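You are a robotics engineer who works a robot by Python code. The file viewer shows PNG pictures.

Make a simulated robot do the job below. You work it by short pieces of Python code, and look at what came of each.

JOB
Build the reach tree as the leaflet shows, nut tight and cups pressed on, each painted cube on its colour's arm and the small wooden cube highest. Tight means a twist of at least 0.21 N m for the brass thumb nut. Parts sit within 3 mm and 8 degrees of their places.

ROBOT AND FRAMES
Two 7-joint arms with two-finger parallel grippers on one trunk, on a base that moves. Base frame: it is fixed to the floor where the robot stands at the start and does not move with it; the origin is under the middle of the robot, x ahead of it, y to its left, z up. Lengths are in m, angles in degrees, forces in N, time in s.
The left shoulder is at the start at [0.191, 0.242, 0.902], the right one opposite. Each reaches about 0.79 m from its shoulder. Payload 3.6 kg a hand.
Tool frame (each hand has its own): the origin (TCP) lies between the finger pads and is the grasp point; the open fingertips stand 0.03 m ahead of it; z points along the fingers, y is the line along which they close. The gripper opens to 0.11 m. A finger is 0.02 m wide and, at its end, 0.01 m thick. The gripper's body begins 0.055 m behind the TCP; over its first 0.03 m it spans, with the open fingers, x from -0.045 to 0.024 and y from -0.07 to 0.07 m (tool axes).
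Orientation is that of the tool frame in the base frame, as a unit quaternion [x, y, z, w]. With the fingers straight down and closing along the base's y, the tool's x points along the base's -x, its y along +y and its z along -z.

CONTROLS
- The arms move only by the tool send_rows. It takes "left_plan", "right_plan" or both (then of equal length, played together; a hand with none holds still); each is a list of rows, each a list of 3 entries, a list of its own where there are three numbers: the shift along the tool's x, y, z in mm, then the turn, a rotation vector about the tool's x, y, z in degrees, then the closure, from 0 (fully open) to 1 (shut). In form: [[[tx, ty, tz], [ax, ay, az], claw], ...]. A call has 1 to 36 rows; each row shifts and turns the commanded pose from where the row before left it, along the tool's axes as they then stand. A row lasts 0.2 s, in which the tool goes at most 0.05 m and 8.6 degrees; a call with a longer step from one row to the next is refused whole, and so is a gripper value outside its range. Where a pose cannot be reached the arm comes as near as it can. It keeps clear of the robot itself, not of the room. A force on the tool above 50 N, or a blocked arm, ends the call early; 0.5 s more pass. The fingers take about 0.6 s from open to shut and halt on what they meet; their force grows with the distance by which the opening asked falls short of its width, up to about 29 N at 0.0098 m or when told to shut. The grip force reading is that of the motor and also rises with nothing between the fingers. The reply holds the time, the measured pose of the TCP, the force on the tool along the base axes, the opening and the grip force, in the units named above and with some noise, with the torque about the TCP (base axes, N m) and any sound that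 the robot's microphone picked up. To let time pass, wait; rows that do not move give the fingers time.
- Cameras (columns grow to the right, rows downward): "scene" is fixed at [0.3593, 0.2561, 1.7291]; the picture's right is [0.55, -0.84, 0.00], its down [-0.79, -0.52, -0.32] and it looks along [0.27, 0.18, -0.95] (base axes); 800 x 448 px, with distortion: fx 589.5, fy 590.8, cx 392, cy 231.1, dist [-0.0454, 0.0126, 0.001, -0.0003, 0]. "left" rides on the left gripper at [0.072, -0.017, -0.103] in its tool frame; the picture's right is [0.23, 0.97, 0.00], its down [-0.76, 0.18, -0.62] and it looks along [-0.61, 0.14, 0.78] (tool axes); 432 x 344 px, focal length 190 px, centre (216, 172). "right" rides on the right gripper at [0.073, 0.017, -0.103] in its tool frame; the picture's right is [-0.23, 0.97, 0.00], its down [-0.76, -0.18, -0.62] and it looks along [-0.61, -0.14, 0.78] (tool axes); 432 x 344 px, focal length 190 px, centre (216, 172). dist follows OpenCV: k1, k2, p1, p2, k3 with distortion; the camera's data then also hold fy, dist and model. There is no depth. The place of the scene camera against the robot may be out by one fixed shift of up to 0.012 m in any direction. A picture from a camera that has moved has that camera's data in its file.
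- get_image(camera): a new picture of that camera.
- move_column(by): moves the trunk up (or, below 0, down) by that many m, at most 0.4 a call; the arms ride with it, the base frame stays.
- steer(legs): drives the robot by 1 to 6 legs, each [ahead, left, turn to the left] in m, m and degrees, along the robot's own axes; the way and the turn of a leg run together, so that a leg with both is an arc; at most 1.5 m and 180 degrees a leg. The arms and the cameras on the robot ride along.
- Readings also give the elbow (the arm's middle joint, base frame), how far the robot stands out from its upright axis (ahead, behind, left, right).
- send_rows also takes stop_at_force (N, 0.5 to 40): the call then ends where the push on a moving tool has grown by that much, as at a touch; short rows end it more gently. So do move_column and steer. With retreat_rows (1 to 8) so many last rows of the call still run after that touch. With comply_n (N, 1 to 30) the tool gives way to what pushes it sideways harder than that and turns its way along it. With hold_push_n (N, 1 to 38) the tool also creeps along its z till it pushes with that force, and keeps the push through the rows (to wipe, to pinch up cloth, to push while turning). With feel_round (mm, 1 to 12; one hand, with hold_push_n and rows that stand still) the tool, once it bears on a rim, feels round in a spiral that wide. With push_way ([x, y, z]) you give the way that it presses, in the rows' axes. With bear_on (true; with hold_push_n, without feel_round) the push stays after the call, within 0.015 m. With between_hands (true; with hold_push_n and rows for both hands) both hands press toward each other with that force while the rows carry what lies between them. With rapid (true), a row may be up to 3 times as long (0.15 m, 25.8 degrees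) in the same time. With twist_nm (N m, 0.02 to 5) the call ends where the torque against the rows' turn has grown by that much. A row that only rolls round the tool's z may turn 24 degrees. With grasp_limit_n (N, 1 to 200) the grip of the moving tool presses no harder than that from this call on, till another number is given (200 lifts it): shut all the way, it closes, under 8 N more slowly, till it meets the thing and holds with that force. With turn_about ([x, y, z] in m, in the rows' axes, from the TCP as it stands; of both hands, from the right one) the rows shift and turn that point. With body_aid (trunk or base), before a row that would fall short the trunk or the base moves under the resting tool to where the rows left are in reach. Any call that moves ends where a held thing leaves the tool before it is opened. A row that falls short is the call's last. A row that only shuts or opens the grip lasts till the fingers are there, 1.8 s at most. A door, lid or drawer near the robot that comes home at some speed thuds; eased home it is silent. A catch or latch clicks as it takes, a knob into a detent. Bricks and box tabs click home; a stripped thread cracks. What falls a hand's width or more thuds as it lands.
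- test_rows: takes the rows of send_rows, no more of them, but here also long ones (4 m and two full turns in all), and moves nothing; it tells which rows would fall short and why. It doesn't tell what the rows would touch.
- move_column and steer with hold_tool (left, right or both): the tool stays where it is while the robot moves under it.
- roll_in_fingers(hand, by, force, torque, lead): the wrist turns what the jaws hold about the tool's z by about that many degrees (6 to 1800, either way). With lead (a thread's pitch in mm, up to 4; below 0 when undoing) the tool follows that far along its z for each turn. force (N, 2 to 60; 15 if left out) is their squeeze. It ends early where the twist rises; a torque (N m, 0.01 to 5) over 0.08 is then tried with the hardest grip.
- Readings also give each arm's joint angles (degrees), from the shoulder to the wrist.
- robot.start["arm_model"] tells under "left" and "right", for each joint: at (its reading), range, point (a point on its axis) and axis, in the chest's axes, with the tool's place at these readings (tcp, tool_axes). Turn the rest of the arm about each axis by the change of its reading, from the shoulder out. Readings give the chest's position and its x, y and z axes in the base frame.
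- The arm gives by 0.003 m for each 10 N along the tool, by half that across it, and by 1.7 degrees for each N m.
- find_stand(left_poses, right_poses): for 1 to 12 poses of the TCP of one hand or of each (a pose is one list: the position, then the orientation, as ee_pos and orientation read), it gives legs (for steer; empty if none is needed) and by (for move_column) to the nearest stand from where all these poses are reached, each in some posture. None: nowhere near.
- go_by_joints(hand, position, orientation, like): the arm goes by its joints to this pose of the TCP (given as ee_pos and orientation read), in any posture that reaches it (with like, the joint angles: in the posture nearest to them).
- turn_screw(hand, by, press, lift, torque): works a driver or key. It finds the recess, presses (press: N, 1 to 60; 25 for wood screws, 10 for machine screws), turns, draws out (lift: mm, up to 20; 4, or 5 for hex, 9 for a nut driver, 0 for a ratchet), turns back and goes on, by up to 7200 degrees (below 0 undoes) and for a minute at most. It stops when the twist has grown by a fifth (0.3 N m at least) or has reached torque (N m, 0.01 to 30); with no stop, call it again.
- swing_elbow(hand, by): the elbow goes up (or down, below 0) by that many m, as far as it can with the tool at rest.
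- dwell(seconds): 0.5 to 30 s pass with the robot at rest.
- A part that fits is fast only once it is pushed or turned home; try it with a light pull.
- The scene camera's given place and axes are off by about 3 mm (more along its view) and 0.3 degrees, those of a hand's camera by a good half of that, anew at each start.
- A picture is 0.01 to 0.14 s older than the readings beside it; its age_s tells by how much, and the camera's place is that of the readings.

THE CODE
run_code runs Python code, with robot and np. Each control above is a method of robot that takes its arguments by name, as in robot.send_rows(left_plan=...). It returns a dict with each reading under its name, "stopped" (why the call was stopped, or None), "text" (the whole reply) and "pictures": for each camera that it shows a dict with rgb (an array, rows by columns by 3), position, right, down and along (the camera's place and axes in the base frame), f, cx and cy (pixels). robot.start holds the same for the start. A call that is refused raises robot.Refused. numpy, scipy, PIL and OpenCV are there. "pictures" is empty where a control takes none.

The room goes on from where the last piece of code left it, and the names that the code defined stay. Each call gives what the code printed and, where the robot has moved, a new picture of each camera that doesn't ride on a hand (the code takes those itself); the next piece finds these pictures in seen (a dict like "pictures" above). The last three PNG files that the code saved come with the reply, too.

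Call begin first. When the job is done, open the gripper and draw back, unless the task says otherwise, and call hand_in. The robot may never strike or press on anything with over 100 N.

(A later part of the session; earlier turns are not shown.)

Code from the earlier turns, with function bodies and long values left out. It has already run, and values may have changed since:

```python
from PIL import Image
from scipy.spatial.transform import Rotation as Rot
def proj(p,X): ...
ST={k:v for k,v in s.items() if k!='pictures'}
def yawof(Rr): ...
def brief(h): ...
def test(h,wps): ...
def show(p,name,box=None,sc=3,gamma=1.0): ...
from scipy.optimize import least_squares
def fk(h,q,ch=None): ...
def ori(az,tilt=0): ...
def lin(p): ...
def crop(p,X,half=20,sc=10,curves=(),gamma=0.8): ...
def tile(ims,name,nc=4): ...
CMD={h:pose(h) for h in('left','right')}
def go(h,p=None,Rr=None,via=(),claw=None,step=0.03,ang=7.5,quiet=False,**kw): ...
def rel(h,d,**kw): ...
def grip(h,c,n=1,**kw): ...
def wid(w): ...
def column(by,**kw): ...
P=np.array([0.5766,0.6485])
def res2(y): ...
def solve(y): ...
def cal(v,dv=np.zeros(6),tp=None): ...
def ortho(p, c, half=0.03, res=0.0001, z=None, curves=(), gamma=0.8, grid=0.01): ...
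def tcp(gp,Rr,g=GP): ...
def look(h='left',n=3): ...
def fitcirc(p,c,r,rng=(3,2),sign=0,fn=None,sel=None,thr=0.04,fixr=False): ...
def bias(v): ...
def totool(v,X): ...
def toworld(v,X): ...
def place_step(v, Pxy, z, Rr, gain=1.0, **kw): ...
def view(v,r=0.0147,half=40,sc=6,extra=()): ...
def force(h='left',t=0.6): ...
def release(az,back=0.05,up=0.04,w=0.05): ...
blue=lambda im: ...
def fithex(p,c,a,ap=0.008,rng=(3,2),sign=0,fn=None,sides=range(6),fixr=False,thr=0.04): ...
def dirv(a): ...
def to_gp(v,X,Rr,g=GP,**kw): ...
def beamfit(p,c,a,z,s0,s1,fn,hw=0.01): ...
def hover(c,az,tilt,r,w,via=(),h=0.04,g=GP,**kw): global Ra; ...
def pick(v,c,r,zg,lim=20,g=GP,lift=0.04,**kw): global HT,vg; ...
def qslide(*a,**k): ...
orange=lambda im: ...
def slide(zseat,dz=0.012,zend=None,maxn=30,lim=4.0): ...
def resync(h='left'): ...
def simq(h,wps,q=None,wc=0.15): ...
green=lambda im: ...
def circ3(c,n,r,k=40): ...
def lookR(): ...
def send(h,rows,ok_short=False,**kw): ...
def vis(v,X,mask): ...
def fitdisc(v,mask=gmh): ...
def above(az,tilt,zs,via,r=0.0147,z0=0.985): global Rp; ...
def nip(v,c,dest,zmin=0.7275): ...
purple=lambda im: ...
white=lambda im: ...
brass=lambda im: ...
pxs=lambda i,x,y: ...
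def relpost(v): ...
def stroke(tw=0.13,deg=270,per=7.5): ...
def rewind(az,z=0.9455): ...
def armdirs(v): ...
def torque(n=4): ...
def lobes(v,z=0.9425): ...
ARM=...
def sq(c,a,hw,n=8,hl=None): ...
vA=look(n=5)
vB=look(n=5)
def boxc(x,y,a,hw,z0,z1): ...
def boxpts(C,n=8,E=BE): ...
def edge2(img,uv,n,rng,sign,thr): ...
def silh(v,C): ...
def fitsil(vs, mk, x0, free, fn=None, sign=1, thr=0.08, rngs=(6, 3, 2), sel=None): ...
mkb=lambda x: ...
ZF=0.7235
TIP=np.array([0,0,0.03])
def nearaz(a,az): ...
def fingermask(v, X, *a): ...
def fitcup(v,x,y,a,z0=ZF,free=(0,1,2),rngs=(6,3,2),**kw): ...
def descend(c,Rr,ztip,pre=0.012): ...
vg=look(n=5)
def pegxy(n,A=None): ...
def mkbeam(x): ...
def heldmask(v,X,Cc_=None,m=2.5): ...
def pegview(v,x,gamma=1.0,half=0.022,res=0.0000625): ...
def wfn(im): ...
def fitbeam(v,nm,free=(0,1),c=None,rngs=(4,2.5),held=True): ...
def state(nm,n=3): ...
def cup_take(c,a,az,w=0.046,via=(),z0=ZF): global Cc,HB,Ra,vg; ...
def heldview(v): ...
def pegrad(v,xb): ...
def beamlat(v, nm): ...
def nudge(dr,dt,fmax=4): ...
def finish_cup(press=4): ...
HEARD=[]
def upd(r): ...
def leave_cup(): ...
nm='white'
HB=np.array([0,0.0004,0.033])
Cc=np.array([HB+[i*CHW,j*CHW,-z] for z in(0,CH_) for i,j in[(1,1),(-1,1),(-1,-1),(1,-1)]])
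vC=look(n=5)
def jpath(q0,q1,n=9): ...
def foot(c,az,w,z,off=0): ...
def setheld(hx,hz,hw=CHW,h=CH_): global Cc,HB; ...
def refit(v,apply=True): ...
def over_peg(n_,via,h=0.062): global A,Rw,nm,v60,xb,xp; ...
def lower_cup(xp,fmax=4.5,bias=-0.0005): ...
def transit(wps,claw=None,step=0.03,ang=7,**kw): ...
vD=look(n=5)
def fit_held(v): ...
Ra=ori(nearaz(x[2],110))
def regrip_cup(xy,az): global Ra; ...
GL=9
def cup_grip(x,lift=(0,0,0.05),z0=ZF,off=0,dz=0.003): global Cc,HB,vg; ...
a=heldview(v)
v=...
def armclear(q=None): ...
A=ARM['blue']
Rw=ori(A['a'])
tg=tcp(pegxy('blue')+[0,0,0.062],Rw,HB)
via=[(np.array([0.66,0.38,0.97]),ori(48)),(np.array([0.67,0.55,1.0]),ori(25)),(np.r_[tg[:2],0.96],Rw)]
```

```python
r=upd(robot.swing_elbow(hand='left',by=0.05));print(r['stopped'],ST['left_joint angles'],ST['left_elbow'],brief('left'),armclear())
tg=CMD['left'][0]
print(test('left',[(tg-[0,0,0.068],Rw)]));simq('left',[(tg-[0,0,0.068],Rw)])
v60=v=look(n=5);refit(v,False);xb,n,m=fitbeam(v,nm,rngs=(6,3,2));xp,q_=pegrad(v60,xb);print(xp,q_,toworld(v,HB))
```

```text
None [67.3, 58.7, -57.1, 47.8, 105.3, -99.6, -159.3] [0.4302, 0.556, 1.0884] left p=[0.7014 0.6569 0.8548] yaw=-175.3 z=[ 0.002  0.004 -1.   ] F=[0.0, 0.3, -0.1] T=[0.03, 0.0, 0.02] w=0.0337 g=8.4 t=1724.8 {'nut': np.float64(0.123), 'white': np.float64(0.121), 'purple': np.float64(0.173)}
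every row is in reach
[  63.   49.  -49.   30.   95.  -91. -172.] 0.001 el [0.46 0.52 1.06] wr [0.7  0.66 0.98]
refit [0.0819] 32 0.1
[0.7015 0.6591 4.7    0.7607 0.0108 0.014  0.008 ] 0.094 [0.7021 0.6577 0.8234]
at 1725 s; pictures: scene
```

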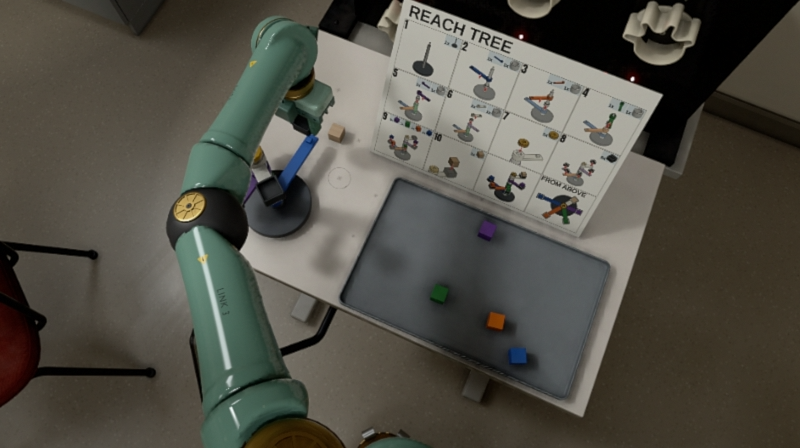

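```python
column(-0.035,hold_tool='left');print(ST['left_joint angles'],ST['left_elbow'],armclear())
resync();CMD['left']=(CMD['left'][0],Rot.concatenate([CMD['left'][1]]).mean())
go('left',tcp(pegxy('blue')+[0,0,0.062],Rw,HB),Rw,step=0.004)
tg=CMD['left'][0]
print(test('left',[(tg-[0,0,0.068],Rw)]));simq('left',[(tg-[0,0,0.068],Rw)])
v60=v=look(n=5);refit(v,False);xb,n,m=fitbeam(v,nm,rngs=(6,3,2));xp,q_=pegrad(v60,xb);print(xp,q_,toworld(v,HB),yawof(v['R']))
Image.fromarray(np.hstack([heldview(v),pegview(v,xp,0.9,0.021,0.00005)[:840,:840]])).save('a.png')
```

```text
column None [-0.252, 0.511] [0.2603, 0.0612, 1.138] [0.9809, -0.0006, -0.1943]
left p=[0.6999 0.6568 0.8564] yaw=-175.3 z=[ 0.004  0.002 -1.   ] F=[0.1, 0.5, -0.3] T=[0.05, 0.0, 0.0] w=0.0337 g=8.1 t=1726.7
right p=[ 0.5455 -0.2185  0.9885] yaw=-143.5 z=[ 0.033  0.11  -0.993] F=[-0.3, 0.0, 0.1] T=[0.01, 0.03, 0.01] w=0.11 g=0.0 t=1726.7
[70.3, 64.4, -56.8, 56.9, 109.7, -105.1, -153.1] [0.4259, 0.5726, 1.0685] {'nut': np.float64(0.115), 'white': np.float64(0.112), 'purple': np.float64(0.158)}
left p=[0.7008 0.6595 0.8531] yaw=-175.3 z=[-0.006 -0.004 -1.   ] F=[0.0, 0.6, -0.4] T=[0.0, -0.02, 0.01] w=0.0337 g=8.0 t=1727.7 err [ 0.4  0.4 -1.1] [-0.2  0.3  0. ] el [0.43 0.57 1.07]
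every row is in reach
[  62.   57.  -49.   48.  101.  -97. -161.] 0.0 el [0.44 0.56 1.03] wr [0.7  0.66 0.98]
refit [1.4629] 34 0.11
[0.7008 0.6581 4.7    0.7607 0.0108 0.014  0.008 ] 0.091 [0.7011 0.6582 0.8217] -175.2996045635476
at 1728 s; pictures: scene, a.png
```

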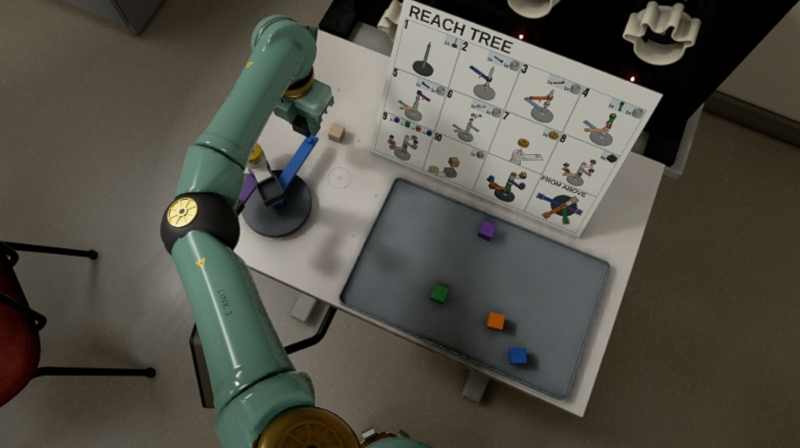

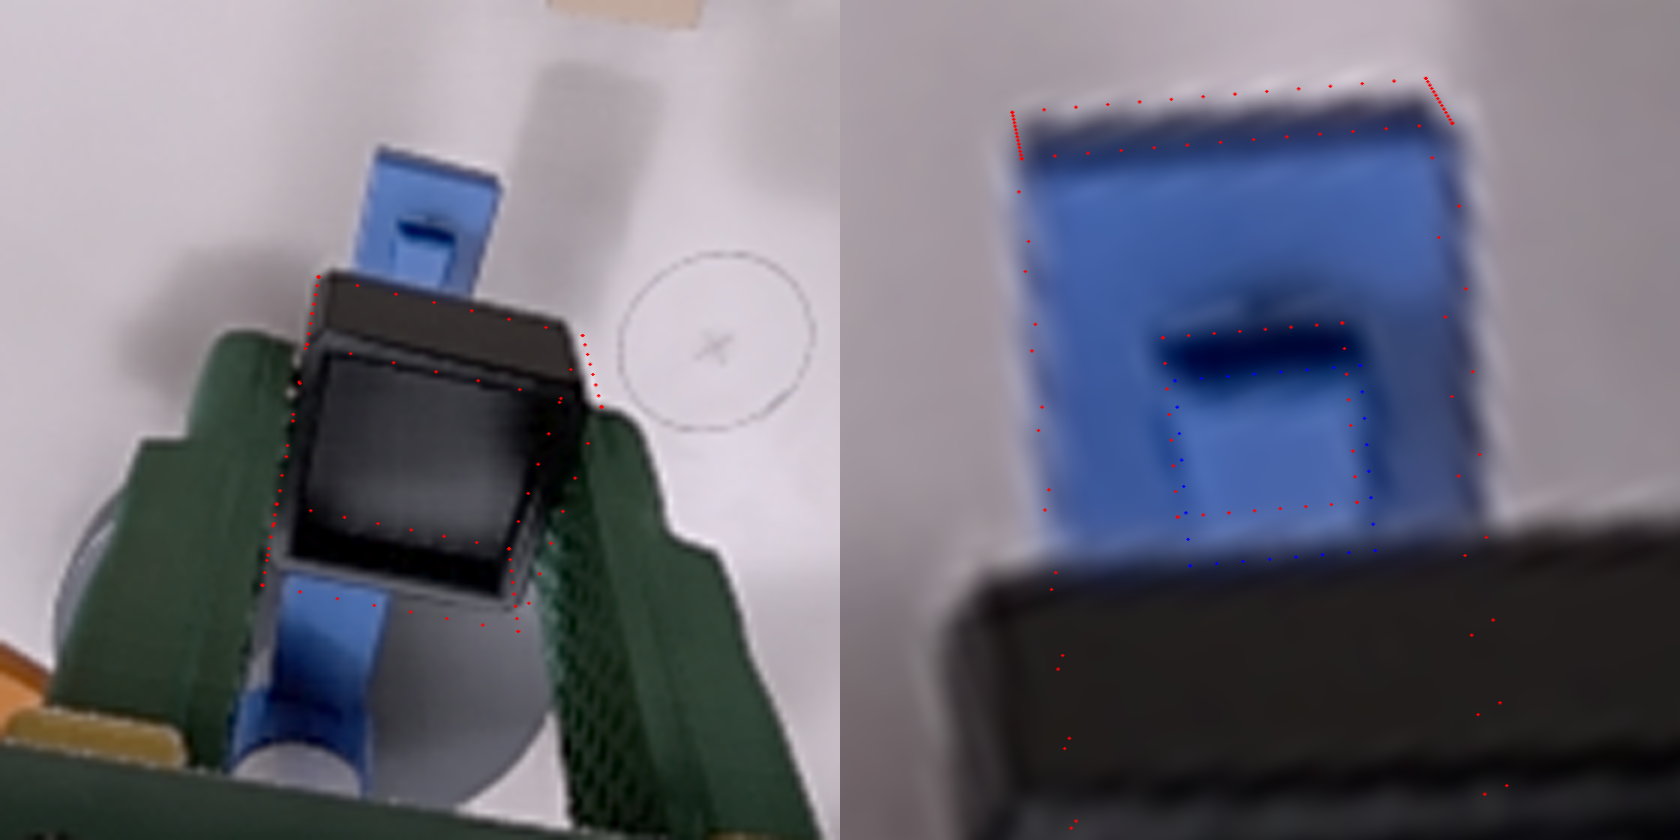

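```python
def edge_off(v,C,i,j,sg,g=3,img=None):
    img=lin(v) if img is None else img
    s=np.linspace(0.2,0.8,14)[:,None];uv=proj(v,C[i]+s*(C[j]-C[i]));t=uv[-1]-uv[0];n=np.array([t[1],-t[0]])/np.linalg.norm(t)
    if n[1]>0:n=-n   # up in the picture
    E,ok=edge2(img,uv,np.tile(n,(14,1)),g,sg,0.015)
    return (i,j,s[ok],n,E[ok])
def held_pose(v,z0=0.003,free=(0,1),a0=0):
    c=Cc.mean(0)
    mk=lambda x:toworld(v,Rot.from_rotvec([0,np.radians(x[2]),0]).apply(Cc-c)+c+[x[0],0,x[1]])
    x=np.array([0,z0,a0*1.]);free=list(free)
    for g in(3,2):
        D=[edge_off(v,mk(x),0,3,1,g),edge_off(v,mk(x),5,6,-1,g)]
        def f(y):
            z=x.copy();z[free]=y;C=mk(z);return np.concatenate([(proj(v,C[i]+s*(C[j]-C[i]))-E)@n for i,j,s,n,E in D])
        s_=least_squares(f,x[free],loss='cauchy',f_scale=0.3,x_scale='jac');x[free]=s_.x
    i,j,s,n,E=edge_off(v,mk(x),4,7,-1,2.5);C=mk(x)
    print('dx %.2f dz %.2f'%(x[0]*1000,x[1]*1000),[len(d[2]) for d in D],'near top off px',np.round(np.median((E-proj(v,C[i]+s*(C[j]-C[i])))@n),2) if len(s) else None)
    return x,crop(v,toworld(v,HB),42,10,[(boxpts(mk(x),12),(255,0,0))],gamma=0.55)[0]
x0_,a=held_pose(vg,0)
x1_,b=held_pose(v60)
tile([a,b],'a.png',2)
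```

```text
dx 0.46 dz -0.87 [14, 14] near top off px -0.58
dx -2.58 dz 9.90 [14, 14] near top off px -0.75
at 1728 s; pictures: a.png
```

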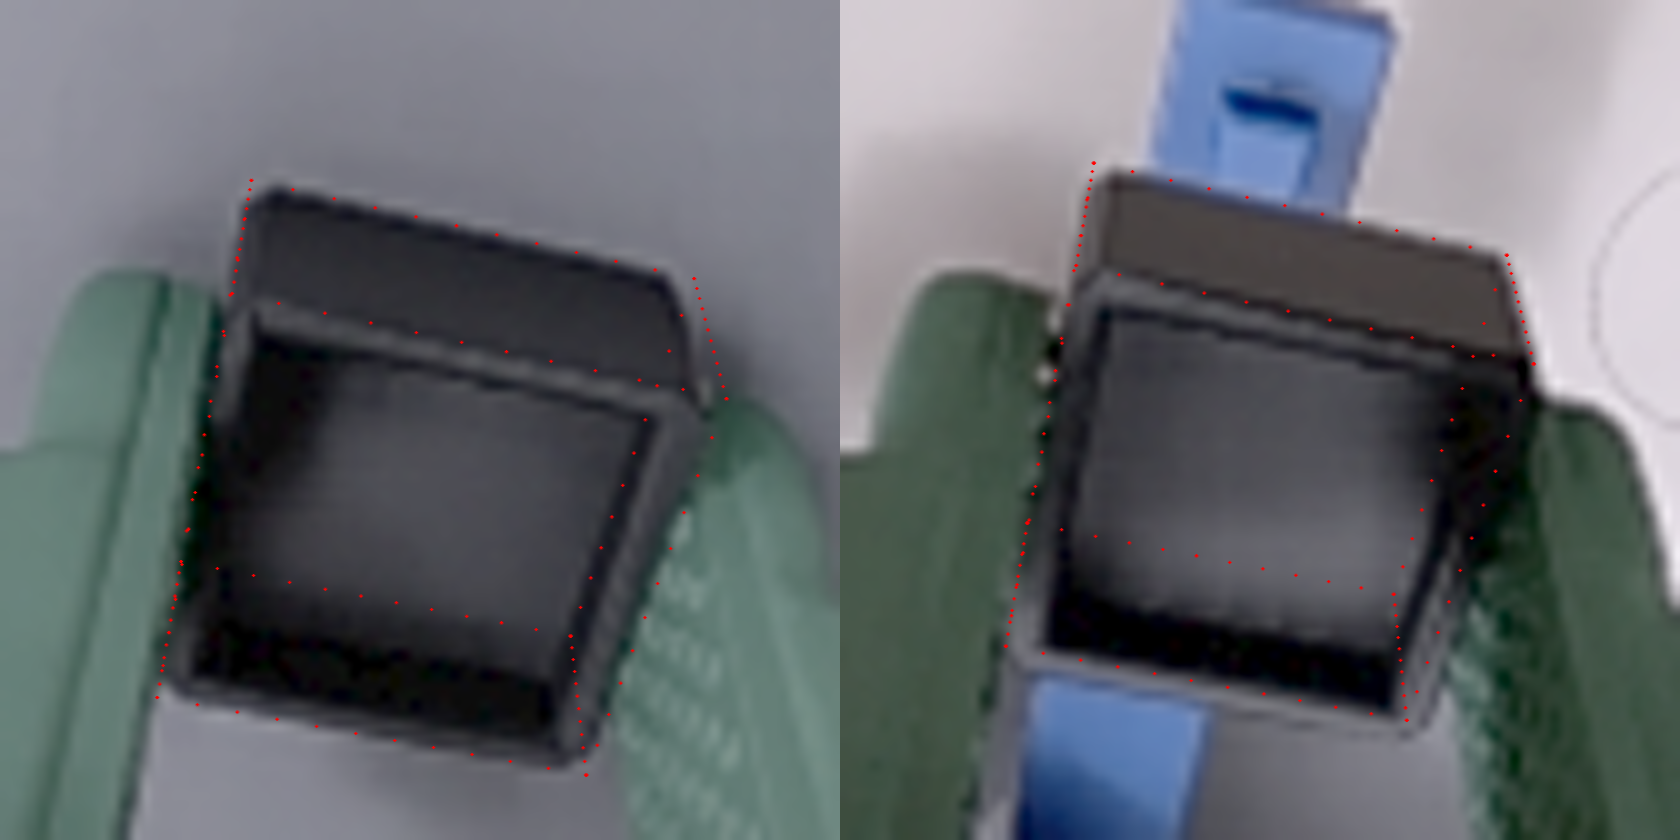

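```python
def held3(v,x0,free=(0,1),ref=None):
    C0=np.vstack([Cc,Cc[[5,6]]+[0.0026,0,0]]);c=Cc.mean(0)
    mk=lambda x:toworld(v,Rot.from_rotvec([0,np.radians(x[2]),0]).apply(C0-c)+c+[x[0],0,x[1]])
    x=np.array(x0,float);free=list(free);ref=np.zeros(3) if ref is None else ref
    for g in(2.5,1.8):
        D=[edge_off(v,mk(x),0,3,1,g),edge_off(v,mk(x),4,7,-1,g),edge_off(v,mk(x),8,9,-1,g)]
        def res(z):
            C=mk(z);return np.array([np.median((E-proj(v,C[i]+s*(C[j]-C[i])))@n) for i,j,s,n,E in D])
        if free:
            def f(y):
                z=x.copy();z[free]=y;return res(z)-ref
            x[free]=least_squares(f,x[free],x_scale='jac',diff_step=None).x
    print(x*[1000,1000,1],[len(d[2]) for d in D],res(x)-ref)
    return x,res(x),crop(v,toworld(v,HB),42,10,[(boxpts(mk(x),12),(255,0,0))],gamma=0.55)[0]
_,ref,_=held3(vg,[0,0,0],free=())
xa,_,a=held3(v60,[0,0.004,0],ref=ref)
xc,_,b=held3(v60,[0,0.004,0],free=(0,1,2),ref=ref)
tile([a,b],'a.png',2)
```

```text
[0. 0. 0.] [14, 14, 1] [ 0.139  -0.5153 -1.2654]
[-1.063   6.0119  0.    ] [14, 14, 14] [-0.0676  0.0787 -0.02  ]
[-1.1326  6.0886 -0.3342] [14, 14, 14] [ 0. -0. -0.]
at 1728 s; pictures: a.png
```

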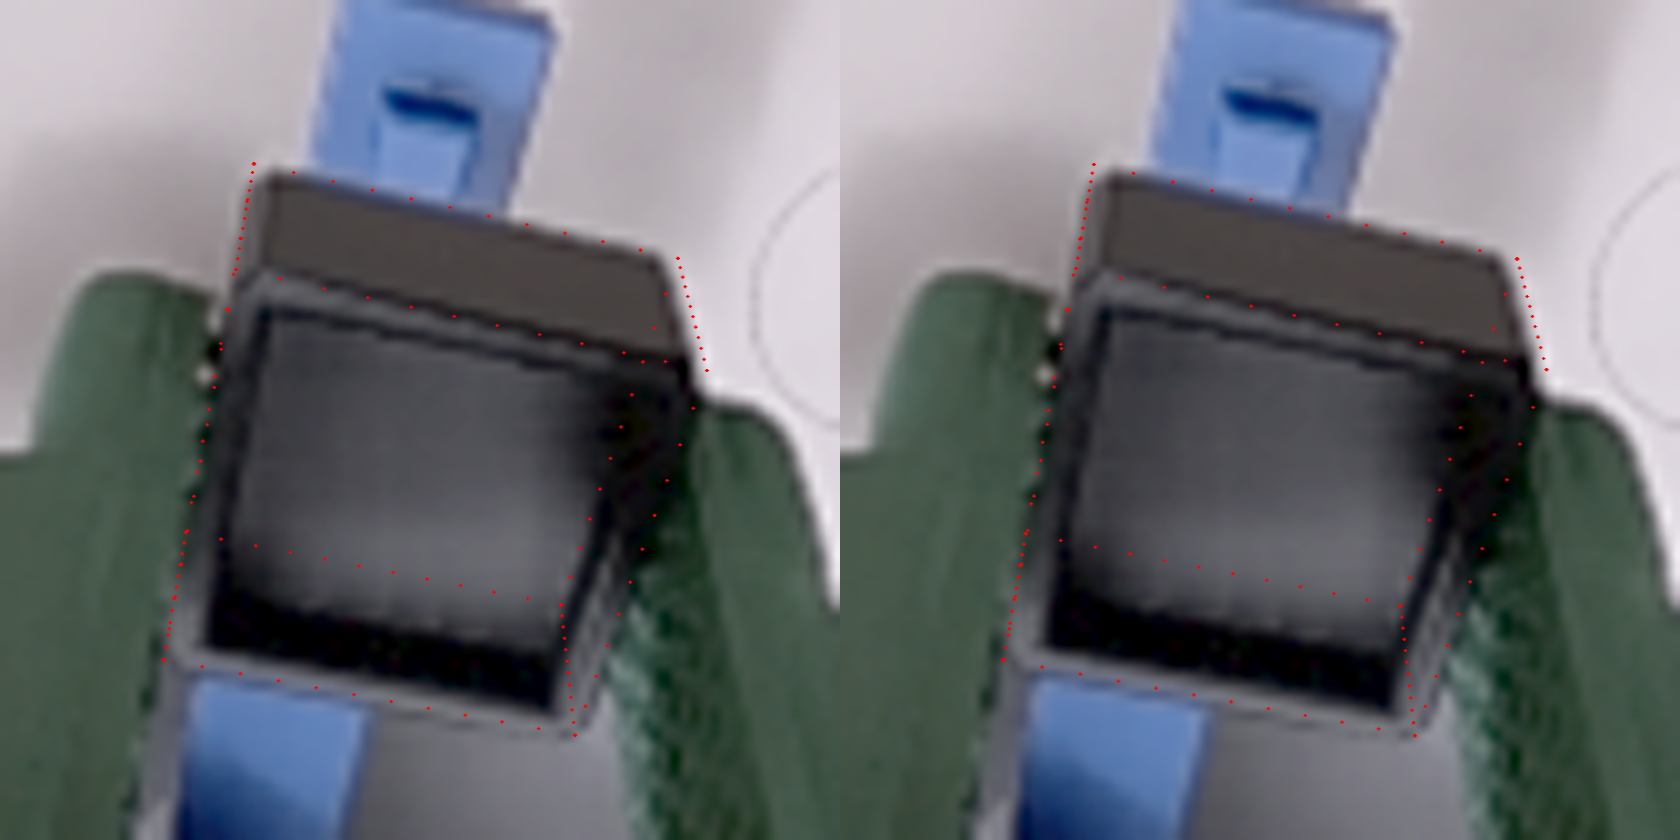

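```python
setheld(HB[0]-0.0005,HB[2]+0.0047);print(HB)
h=lower_cup(xp,bias=-0.0002);print(h,ST['left_elbow'],ST['left_joint angles'],armclear())
```

```text
[0.0003 0.0004 0.0362]
now [0.7016 0.6588] 14 0.1 was [0.7008 0.6581]
gap 11.8 rad 1.1 tan -1.0 F [ 0.  -0.2 -0.9] T [-0.03, -0.01, 0.01] w 0.0337 yaw -175.3
err rad,tan -1.3008333666289156 0.7587137997872038 lat (np.float64(-0.56), 15, 0.18)
gap 7.9 rad -0.9 tan -1.4 F [-0.2  0.9  0.3] T [-0.01, -0.01, 0.04] w 0.0337 yaw -175.3
(np.float64(-0.59), 17, 0.17)
   ** 1737.5 heard: snap
  >> stopped in row 11 (left hand): the force on the tool changed by as much as was asked;  ['heard: snap']
[2.4, 0.2, 1.2]
gap 1.7 rad -1.3 tan 1.0 F [2.4 0.  2. ] T [0.04, -0.06, -0.01] w 0.0337 yaw -175.3
(np.float64(0.11), 21, 0.32)
['heard: snap'] [0.4319, 0.5617, 1.0463] [65.2, 60.1, -56.0, 49.9, 105.1, -96.3, -160.4] {'nut': np.float64(0.074), 'white': np.float64(0.073), 'purple': np.float64(0.127)}
at 1739 s; pictures: scene, b.png
```

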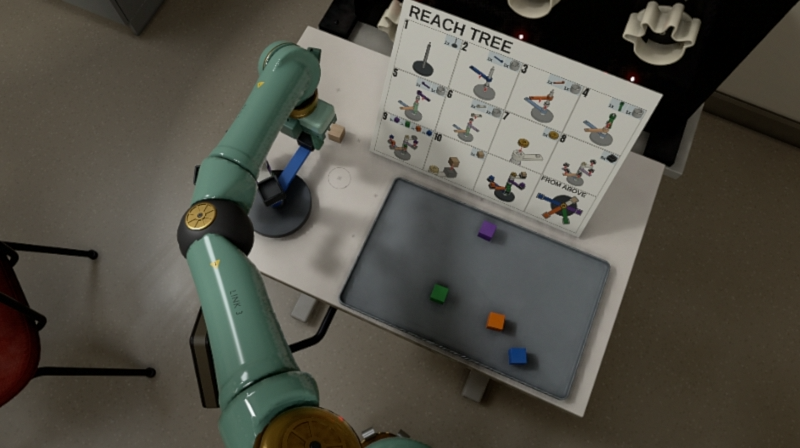

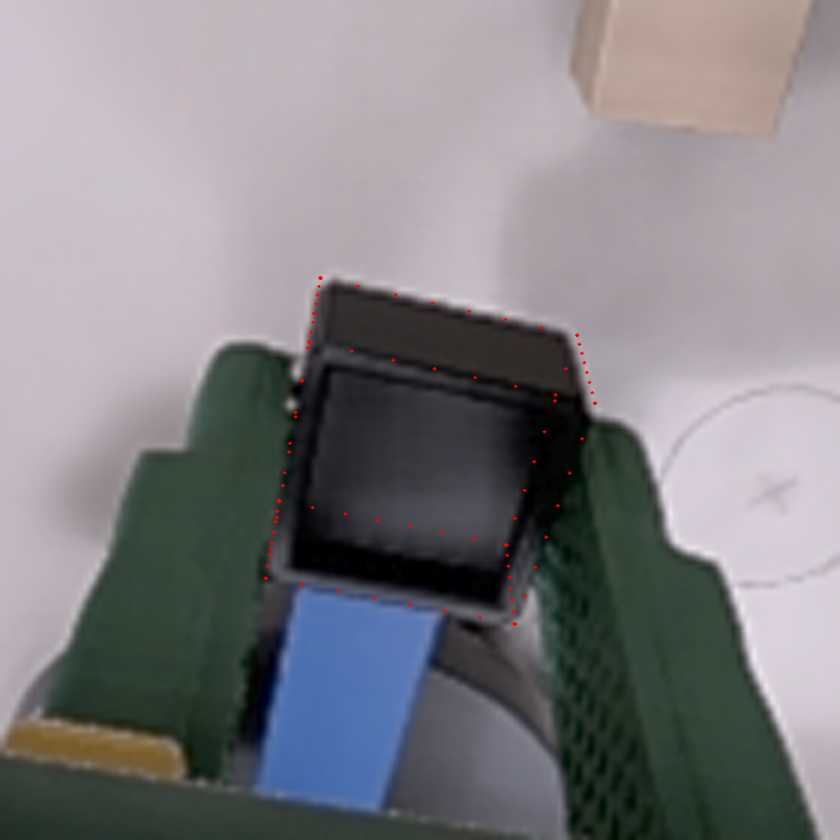

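```python
for i in range(3):
    rel('left',0.0002*dirv(A['a'])+[0,0,-0.0007],quiet=True,step=0.0004);v=state(nm)
    if ST['left_wrist_force'][2]>3.0: break
leave_cup()
vW=look(n=5)
p=CMD['left'][0]
transit([(np.r_[p[:2],0.97],Rw),(np.array([0.67,0.60,1.03]),ori(40))])
v=look(n=4);show(v,'b.png',sc=3,gamma=0.7);print(HEARD,armdirs(v))
```

```text
gap 1.7 rad -1.3 tan 1.0 F [2.1 2.3 1.3] T [0.0, -0.07, -0.03] w 0.0337 yaw -175.3
gap 1.6 rad -1.3 tan 1.0 F [1.9 1.2 3.5] T [0.03, -0.05, -0.02] w 0.0337 yaw -175.3
grip 0.0473 0.2 [-0.5, -0.3, 0.1]
{} (array([0.5766, 0.6485, 0.736 ]), np.float64(0.065), 0, 0.0)
left p=[0.6722 0.5977 1.0293] yaw=-140.0 z=[ 0.002  0.001 -1.   ] F=[0.3, -0.2, 0.2] T=[0.02, -0.01, -0.03] w=0.0473 g=0.0 t=1749.3 err [ 2.2 -2.3 -0.7] [ 0.  -0.1 -0. ] el [0.4  0.6  1.13]
[93.8, 73.3, -64.0, 80.0, 136.9, -138.3, -82.0]
[(1464.7, 'heard: snap'), (1482.7, 'heard: snap'), (1538.6, 'heard: snap'), (1630.7, 'heard: snap'), (1737.5, 'heard: snap')] {'blue': (np.float64(4.9), np.float64(0.0109), 31), 'orange': (np.float64(65.0), np.float64(0.0111), 33), 'green': (np.float64(123.3), np.float64(0.0108), 32), 'purple': (np.float64(183.7), np.float64(0.0053), 18)}
at 1750 s; pictures: scene, a.png, b.png
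```

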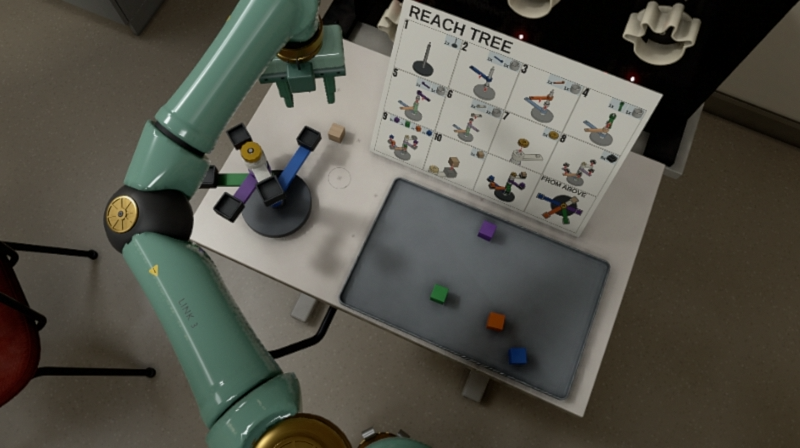

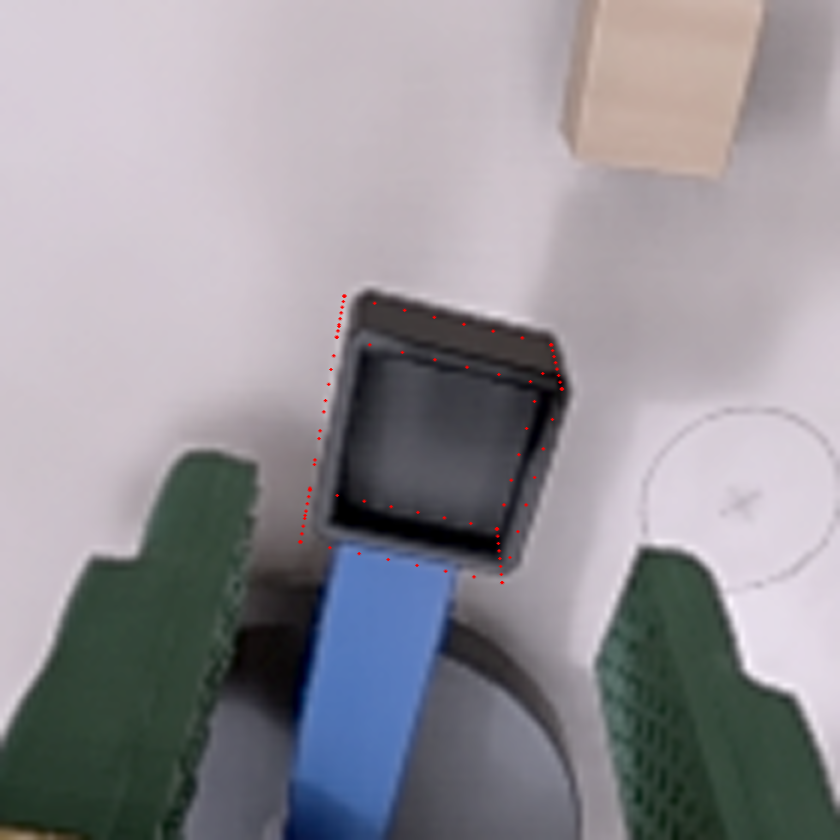

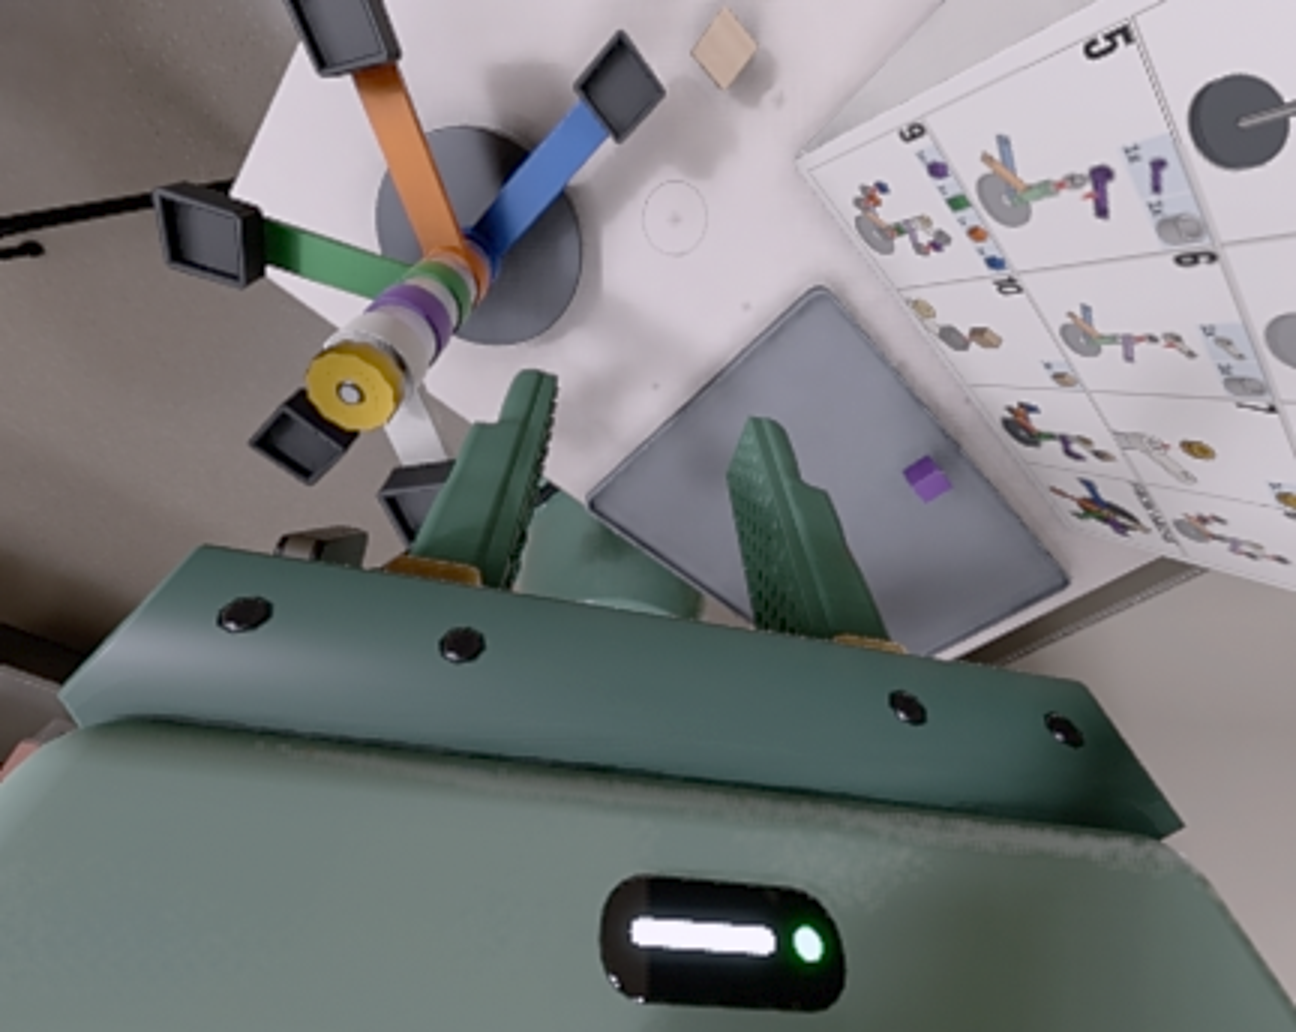

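```python
def wood(im): return (im[...,0]-im[...,2])*3
def mkcube(x): return boxc(x[0],x[1],x[2],x[3],x[4],x[4]+2*x[3])
CUBE={}
ims=[]
for n_,vs,x0,fn in[('blue',[vC],[0.58,0.142,33,0.0125,ZF],blue),('orange',[vC,vA],[0.608,0.203,20,0.0125,ZF],orange),('green',[vC,vA],[0.597,0.307,15,0.0125,ZF],green),('purple',[vD,vB],[0.744,0.298,10,0.0125,ZF],purple),('white',[vW,v],[0.757,0.636,12,0.0125,0.7203],wood)]:
    x,n,m=fitsil(vs,mkcube,x0,[0,1,2,3],fn=fn,sign=-1,thr=0.03,rngs=(9,5,3,2));print(n_,x,n,m);CUBE[n_]=dict(x=x,fn=fn)
    ims.append(crop(vs[0],[x[0],x[1],0.735],40,6,[(boxpts(mkcube(x)),(255,0,0))],gamma=0.7)[0])
tile(ims,'a.png',3)
```

```text
blue [ 0.5787  0.1424 32.6952  0.0123  0.7235] 54 0.12
orange [ 0.608   0.203  18.8521  0.0124  0.7235] 88 0.19
green [ 0.5969  0.3127 11.4654  0.0106  0.7235] 74 0.27
purple [0.7415 0.299  7.9293 0.0123 0.7235] 91 0.18
white [ 0.7554  0.6381 11.5838  0.0122  0.7203] 89 0.1
at 1750 s; pictures: a.png
```

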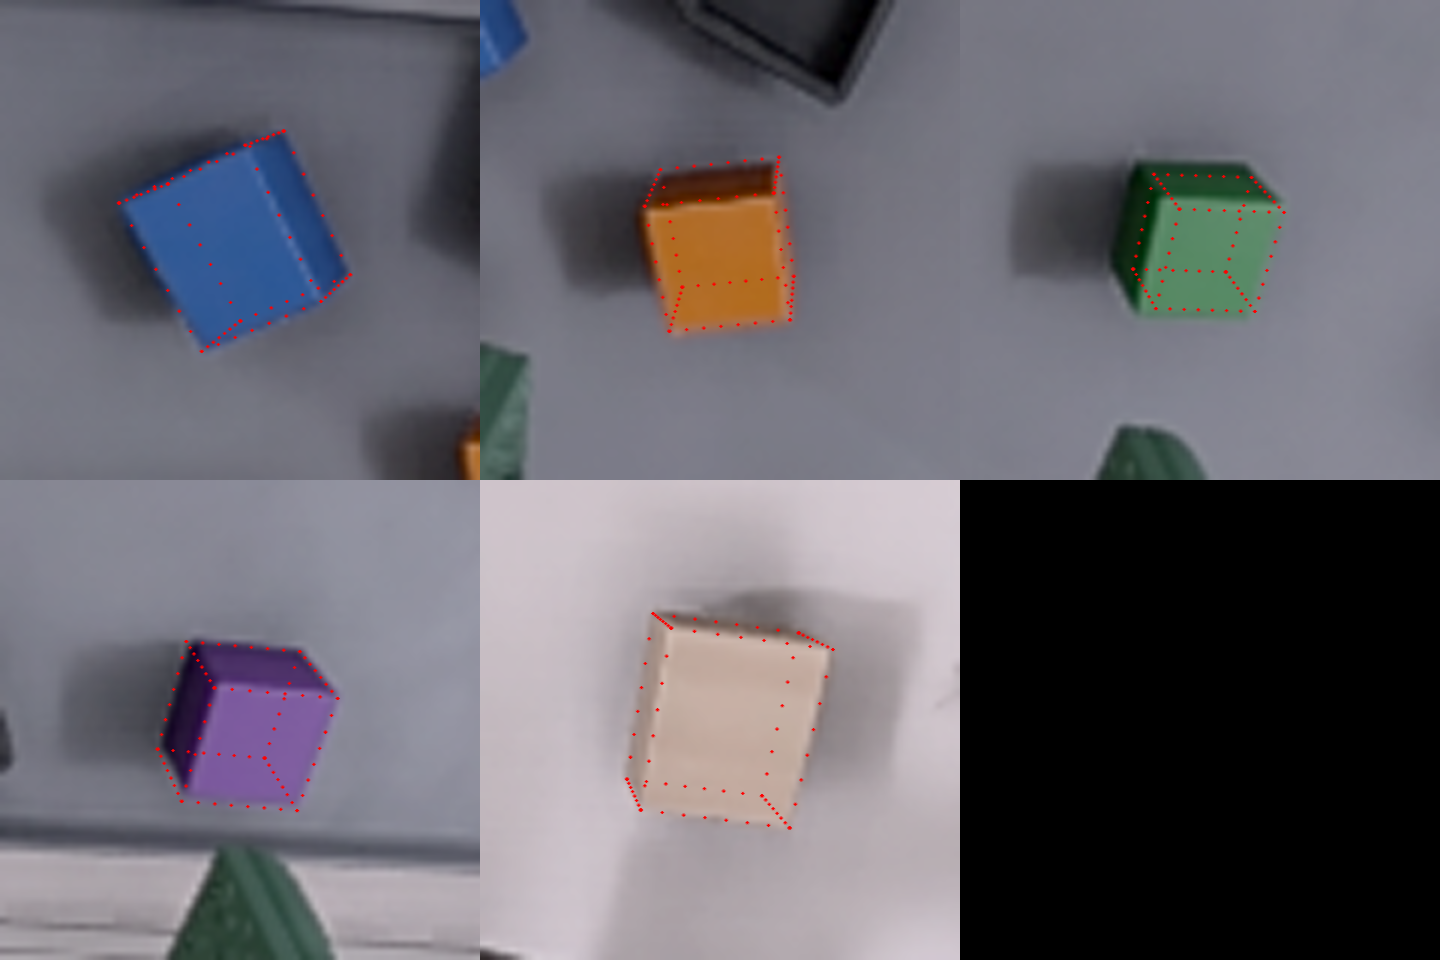

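```python
KH=0.01235
CUBE['green']['x']=fitsil([vC,vA],mkcube,[0.596,0.310,11.5,KH,ZF],[0,1,2],sign=0,thr=0.05,rngs=(4,2))[0];print(CUBE['green']['x'])
def fitcube(v,n_,x,rngs=(6,3,2),free=(0,1,2)):
    kw=dict(fn=CUBE[n_]['fn'],sign=-1,thr=0.03) if n_!='green' else dict(sign=0,thr=0.05)
    return fitsil(v,mkcube,[x[0],x[1],x[2],KH,x[4]],free,rngs=rngs,sel=lambda v,X,i,j:fingermask(v,X),**kw)
def cube_hover(n_,az,via=(),w=0.04):
    global Ra
    x=CUBE[n_]['x'];az=nearaz(x[2],az);Ra=ori(az)
    wps=list(via)+[(tcp([x[0],x[1],x[4]+0.042],Ra,TIP),Ra)]
    t=test('left',wps+[(tcp([x[0],x[1],x[4]+0.006],Ra,TIP),Ra)])
    if 'every' not in t: print(t);raise Exception('reach')
    go('left',*wps[-1],via=wps[:-1],claw=wid(w),step=0.025,ang=6.5)
    v=look(n=4);x,n,m=fitcube(v,n_,x,rngs=(8,4,2));print(x,n,m,v['q'],armclear())
    Image.fromarray(crop(v,[x[0],x[1],0.735],70,6,[(boxpts(mkcube(x)),(255,0,0))],gamma=0.7)[0]).save('b.png')
    Ra=ori(nearaz(x[2],az));return x
x=cube_hover('blue',33,via=[(np.array([0.65,0.40,1.0]),ori(38)),(np.array([0.59,0.17,0.87]),ori(33))])
```

```text
[0.5957 0.3093 9.8085 0.0123 0.7235]
left p=[0.5785 0.1397 0.7939] yaw=-147.4 z=[-0.001  0.004 -1.   ] F=[0.3, -0.4, -1.2] T=[0.01, -0.01, -0.01] w=0.0403 g=0.1 t=1755.7 err [-0.2 -2.7 -1.6] [ 0.2  0.1 -0.1] el [0.54 0.42 1.  ]
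[ 0.5781  0.1429 32.8698  0.0123  0.7235] 62 0.11 [72.1, 28.2, -87.3, 115.0, 97.9, -110.6, -25.4] {'nut': np.float64(0.234), 'white': np.float64(0.173), 'purple': np.float64(0.239)}
at 1756 s; pictures: scene, b.png
```

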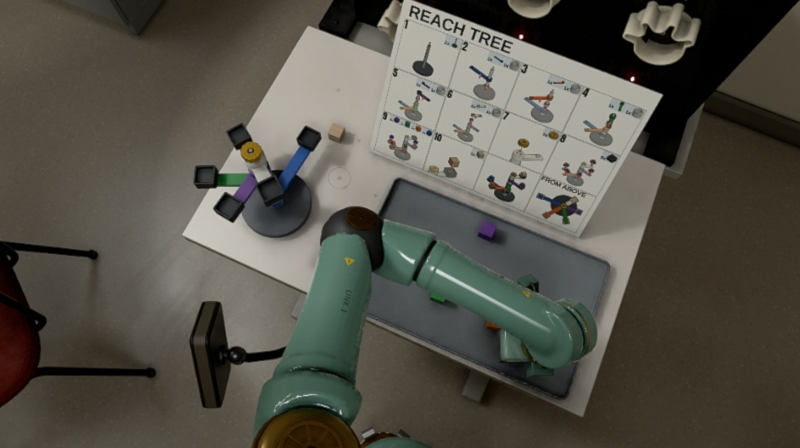

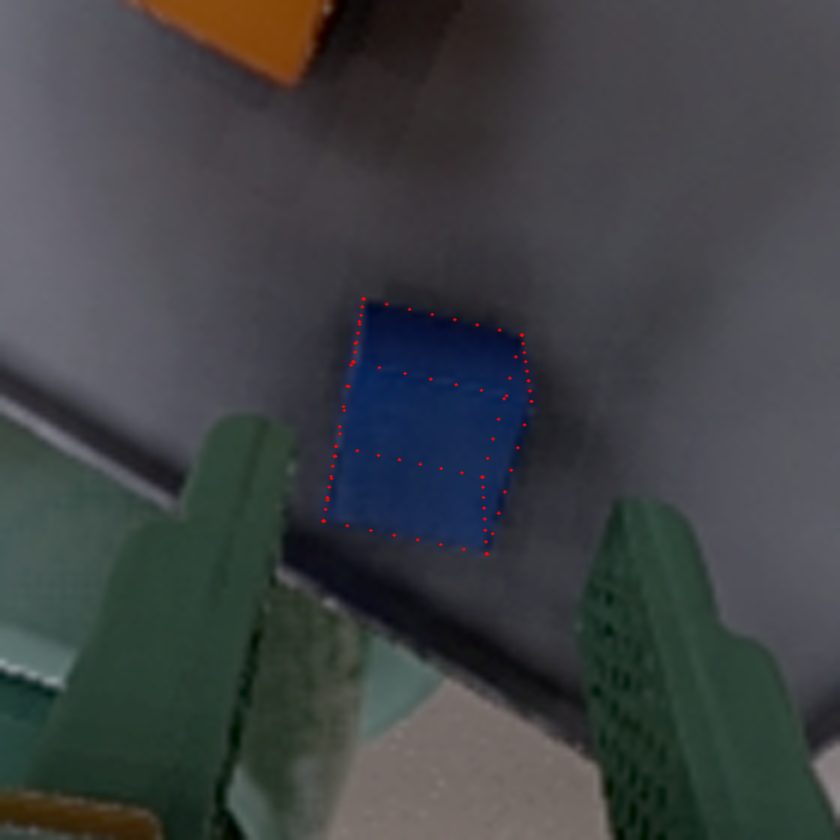

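```python
def cube_refit(v,n_,apply=False):
    kw=dict(fn=CUBE[n_]['fn'],sign=-1,thr=0.03) if n_!='green' else dict(sign=0,thr=0.05)
    mk=lambda x:toworld(v,Cc+[x[0],0,x[1]])
    sel=lambda v,X,i,j:fingermask(v,X)&(i//4==j//4)&np.isin(i%4+j%4,[3])
    x,n,m=fitsil(v,mk,[0.,0.],[0],rngs=(4,2),sel=sel,**kw)
    y,n2,m2=fitsil(v,mk,[0.,0.],[1],rngs=(4,2),sel=sel,**kw)
    print('held: as dx %.2f (%d, %.2f)  as dz %.2f (%d, %.2f)'%(x[0]*1000,n,m,y[1]*1000,n2,m2),ST['left_gripper_width'],ST['left_finger_force'])
    if apply and n>10: setheld(HB[0]+x[0],HB[2],KH,2*KH)
    return x[0]
def cube_grip(n_,x,off=0,dz=0.0085,lift=0.05,lim=12):
    global vg
    d=Ra.apply([1,0,0]);z0=x[4]
    v=descend(x[:2]+off*d[:2],Ra,z0+dz,pre=0.014)
    x1,n,m=fitcube(v,n_,x,rngs=(4,2));print(x1,n,m)
    grip('left',1,grasp_limit_n=lim)
    vg=look(n=5);hx=totool(v,[x1[0],x1[1],z0])[0];hz=totool(vg,[x1[0],x1[1],z0])[2]
    if abs(ST['left_gripper_width']-0.0245)>0.0015: raise Exception('width')
    setheld(hx,hz,KH,2*KH);print('HB',HB);cube_refit(vg,n_)
    rel('left',[0,0,lift],step=0.010,quiet=True)
    v=look(n=5);dx=cube_refit(v,n_)
    if abs(dx)<0.0007: cube_refit(v,n_,True)
    return v
v=cube_grip('blue',x)
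a=heldview(v)
transit([(np.array([0.62,0.25,0.90]),ori(33)),(np.array([0.66,0.38,0.96]),ori(33))],step=0.018,ang=4)
v=look(n=4);cube_refit(v,'blue');tile([a,heldview(v)],'a.png',2)
```

```text
pre [0.5784 0.1429 0.7471]
at [0.5767 0.1436 0.7318] [-0.1 -0.7  0.2]
[ 0.5773  0.1431 32.7127  0.0123  0.7235] 66 0.14
grip 0.0243 10.5 [0.1, -0.2, 1.0]
HB [0.0002 0.0004 0.0388]
held: as dx 0.11 (27, 0.17)  as dz 0.26 (27, 0.12) 0.0243 9.8
held: as dx 2.79 (15, 0.06)  as dz 6.91 (19, 0.06) 0.0243 10.4
left p=[0.6617 0.3789 0.9592] yaw=-147.0 z=[-0.002  0.001 -1.   ] F=[0.4, -0.5, 0.2] T=[0.04, -0.02, -0.01] w=0.0243 g=9.8 t=1769.8 err [ 1.7 -1.1 -0.8] [ 0.1  0.1 -0. ] el [0.44 0.57 1.11]
[89.8, 62.8, -72.9, 111.0, 129.6, -122.0, -57.6]
held: as dx 2.66 (15, 0.04)  as dz 7.01 (27, 0.24) 0.0243 10.8
at 1770 s; pictures: scene, a.png
```

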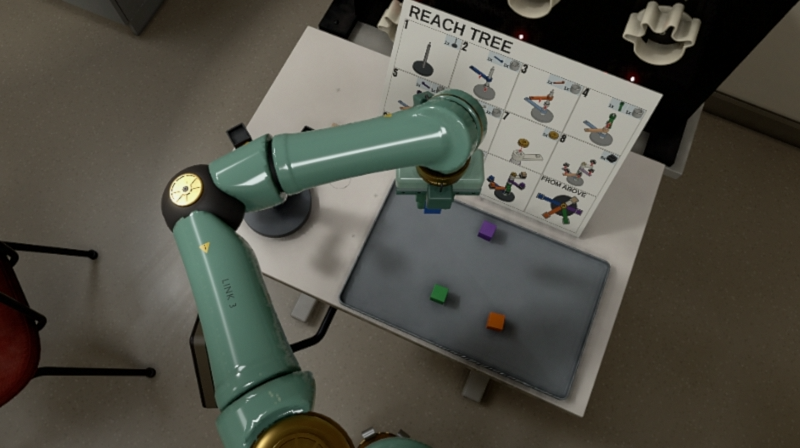

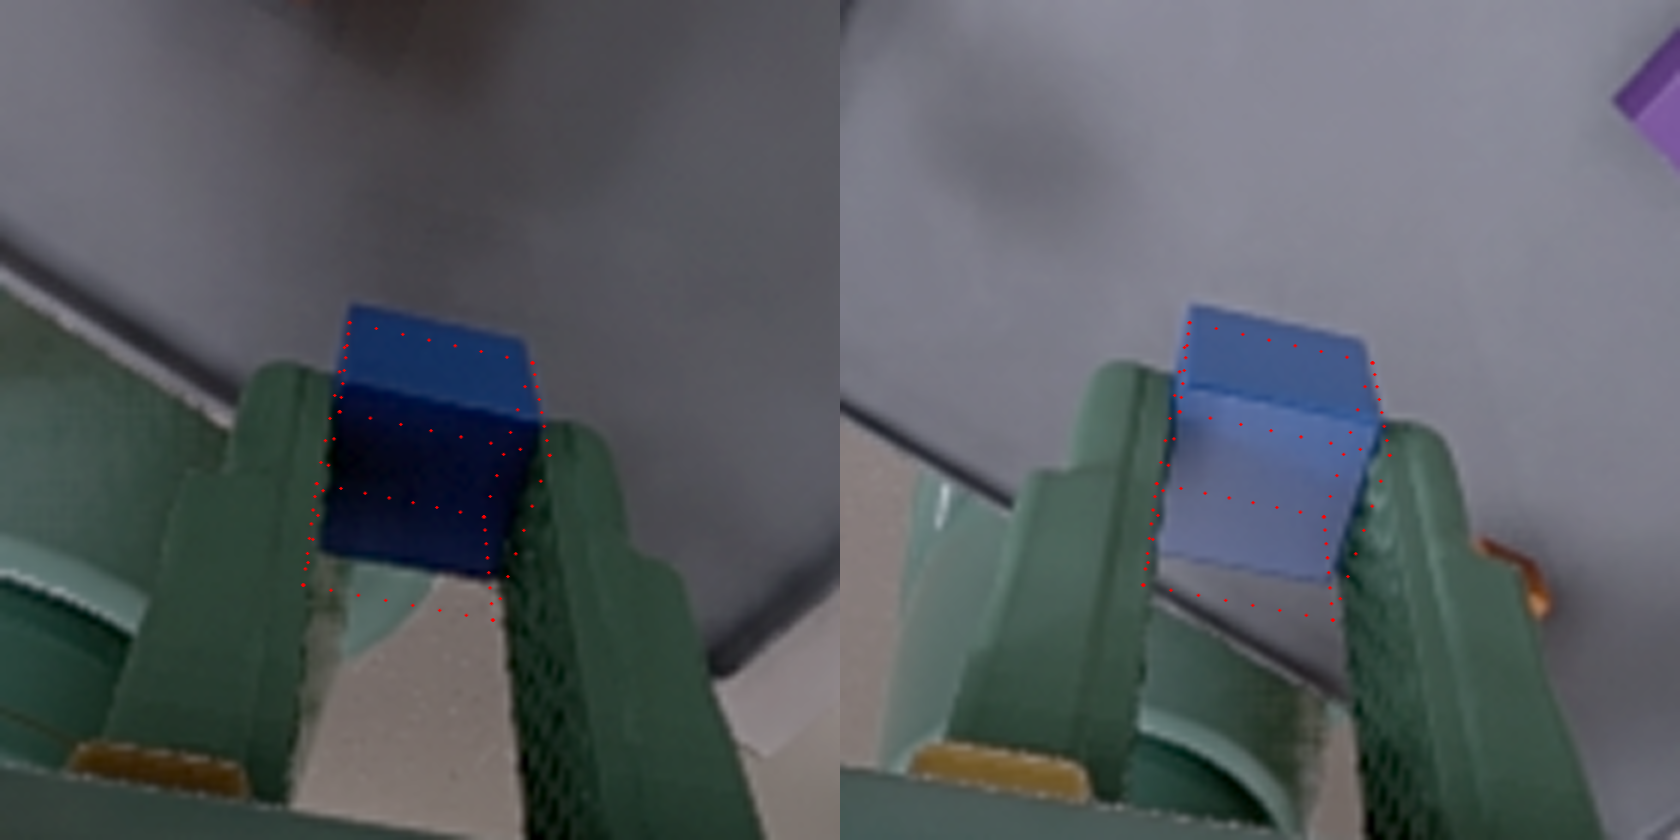

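```python
def regrip_cube(n_,xy,az,dz=0.004):
    global Ra
    R_=ori(az);z0=ZF
    transit([(np.array([xy[0],xy[1],0.783]),R_)],step=0.018,ang=4);print(armclear())
    r=rel('left',[0,0,-0.028],step=0.001,stop_at_force=2,quiet=True);v=look();print(toworld(v,TIP),force())
    grip('left',wid(0.04));v=look(n=4)
    x,n,m=fitcube(v,n_,[*toworld(v,HB)[:2],az,KH,z0],rngs=(6,3,2));print(x,n,m)
    Ra=ori(nearaz(x[2],az))
    return cube_grip(n_,x,dz=dz)
v=regrip_cube('blue',[0.66,0.33],33)
a=heldview(v)
transit([(np.array([0.66,0.38,0.96]),ori(33))],step=0.018,ang=4)
v=look(n=4);cube_refit(v,'blue');tile([a,heldview(v)],'a.png',2)
```

```text
left p=[0.6606 0.3285 0.7827] yaw=-147.0 z=[-0.001  0.004 -1.   ] F=[-0.3, 0.4, -0.2] T=[-0.01, 0.01, 0.0] w=0.0243 g=10.5 t=1773.1 err [ 0.6 -1.5 -0.3] [ 0.2  0.1 -0. ] el [0.46 0.53 1.02]
[66.8, 52.3, -74.9, 104.5, 97.7, -100.0, -65.1]
{'nut': np.float64(0.181), 'white': np.float64(0.123), 'purple': np.float64(0.162)}
  >> stopped in row 17 (left hand): the force on the tool changed by as much as was asked;  []
[0.6613 0.3295 0.7398] [-0.2  0.6 -0.5]
grip 0.0404 0.1 [0.6, -0.5, 0.7]
[ 0.6612  0.3276 34.4785  0.0123  0.7235] 71 0.21
pre [0.6617 0.3278 0.7409]
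at [0.6611 0.3277 0.728 ] [-0.5 -0.1 -0.5]
[ 0.661   0.3283 34.0554  0.0123  0.7235] 75 0.28
grip 0.0246 10.8 [0.2, -1.1, 0.8]
HB [0.0002 0.0004 0.0349]
held: as dx -0.65 (29, 0.23)  as dz -0.66 (28, 0.52) 0.0246 9.8
held: as dx -0.70 (29, 0.09)  as dz -1.29 (29, 0.25) 0.0246 11.0
left p=[0.6607 0.3787 0.9591] yaw=-147.0 z=[-0.002 -0.001 -1.   ] F=[0.2, -0.4, 0.3] T=[0.03, 0.0, -0.03] w=0.0246 g=10.5 t=1790.1 err [ 0.7 -1.3 -0.9] [-0.   0.1 -0. ] el [0.44 0.57 1.11]
[89.2, 62.7, -72.1, 110.9, 129.7, -122.4, -57.5]
held: as dx -0.66 (29, 0.12)  as dz -1.10 (29, 0.09) 0.0246 10.5
at 1791 s; pictures: scene, a.png
```

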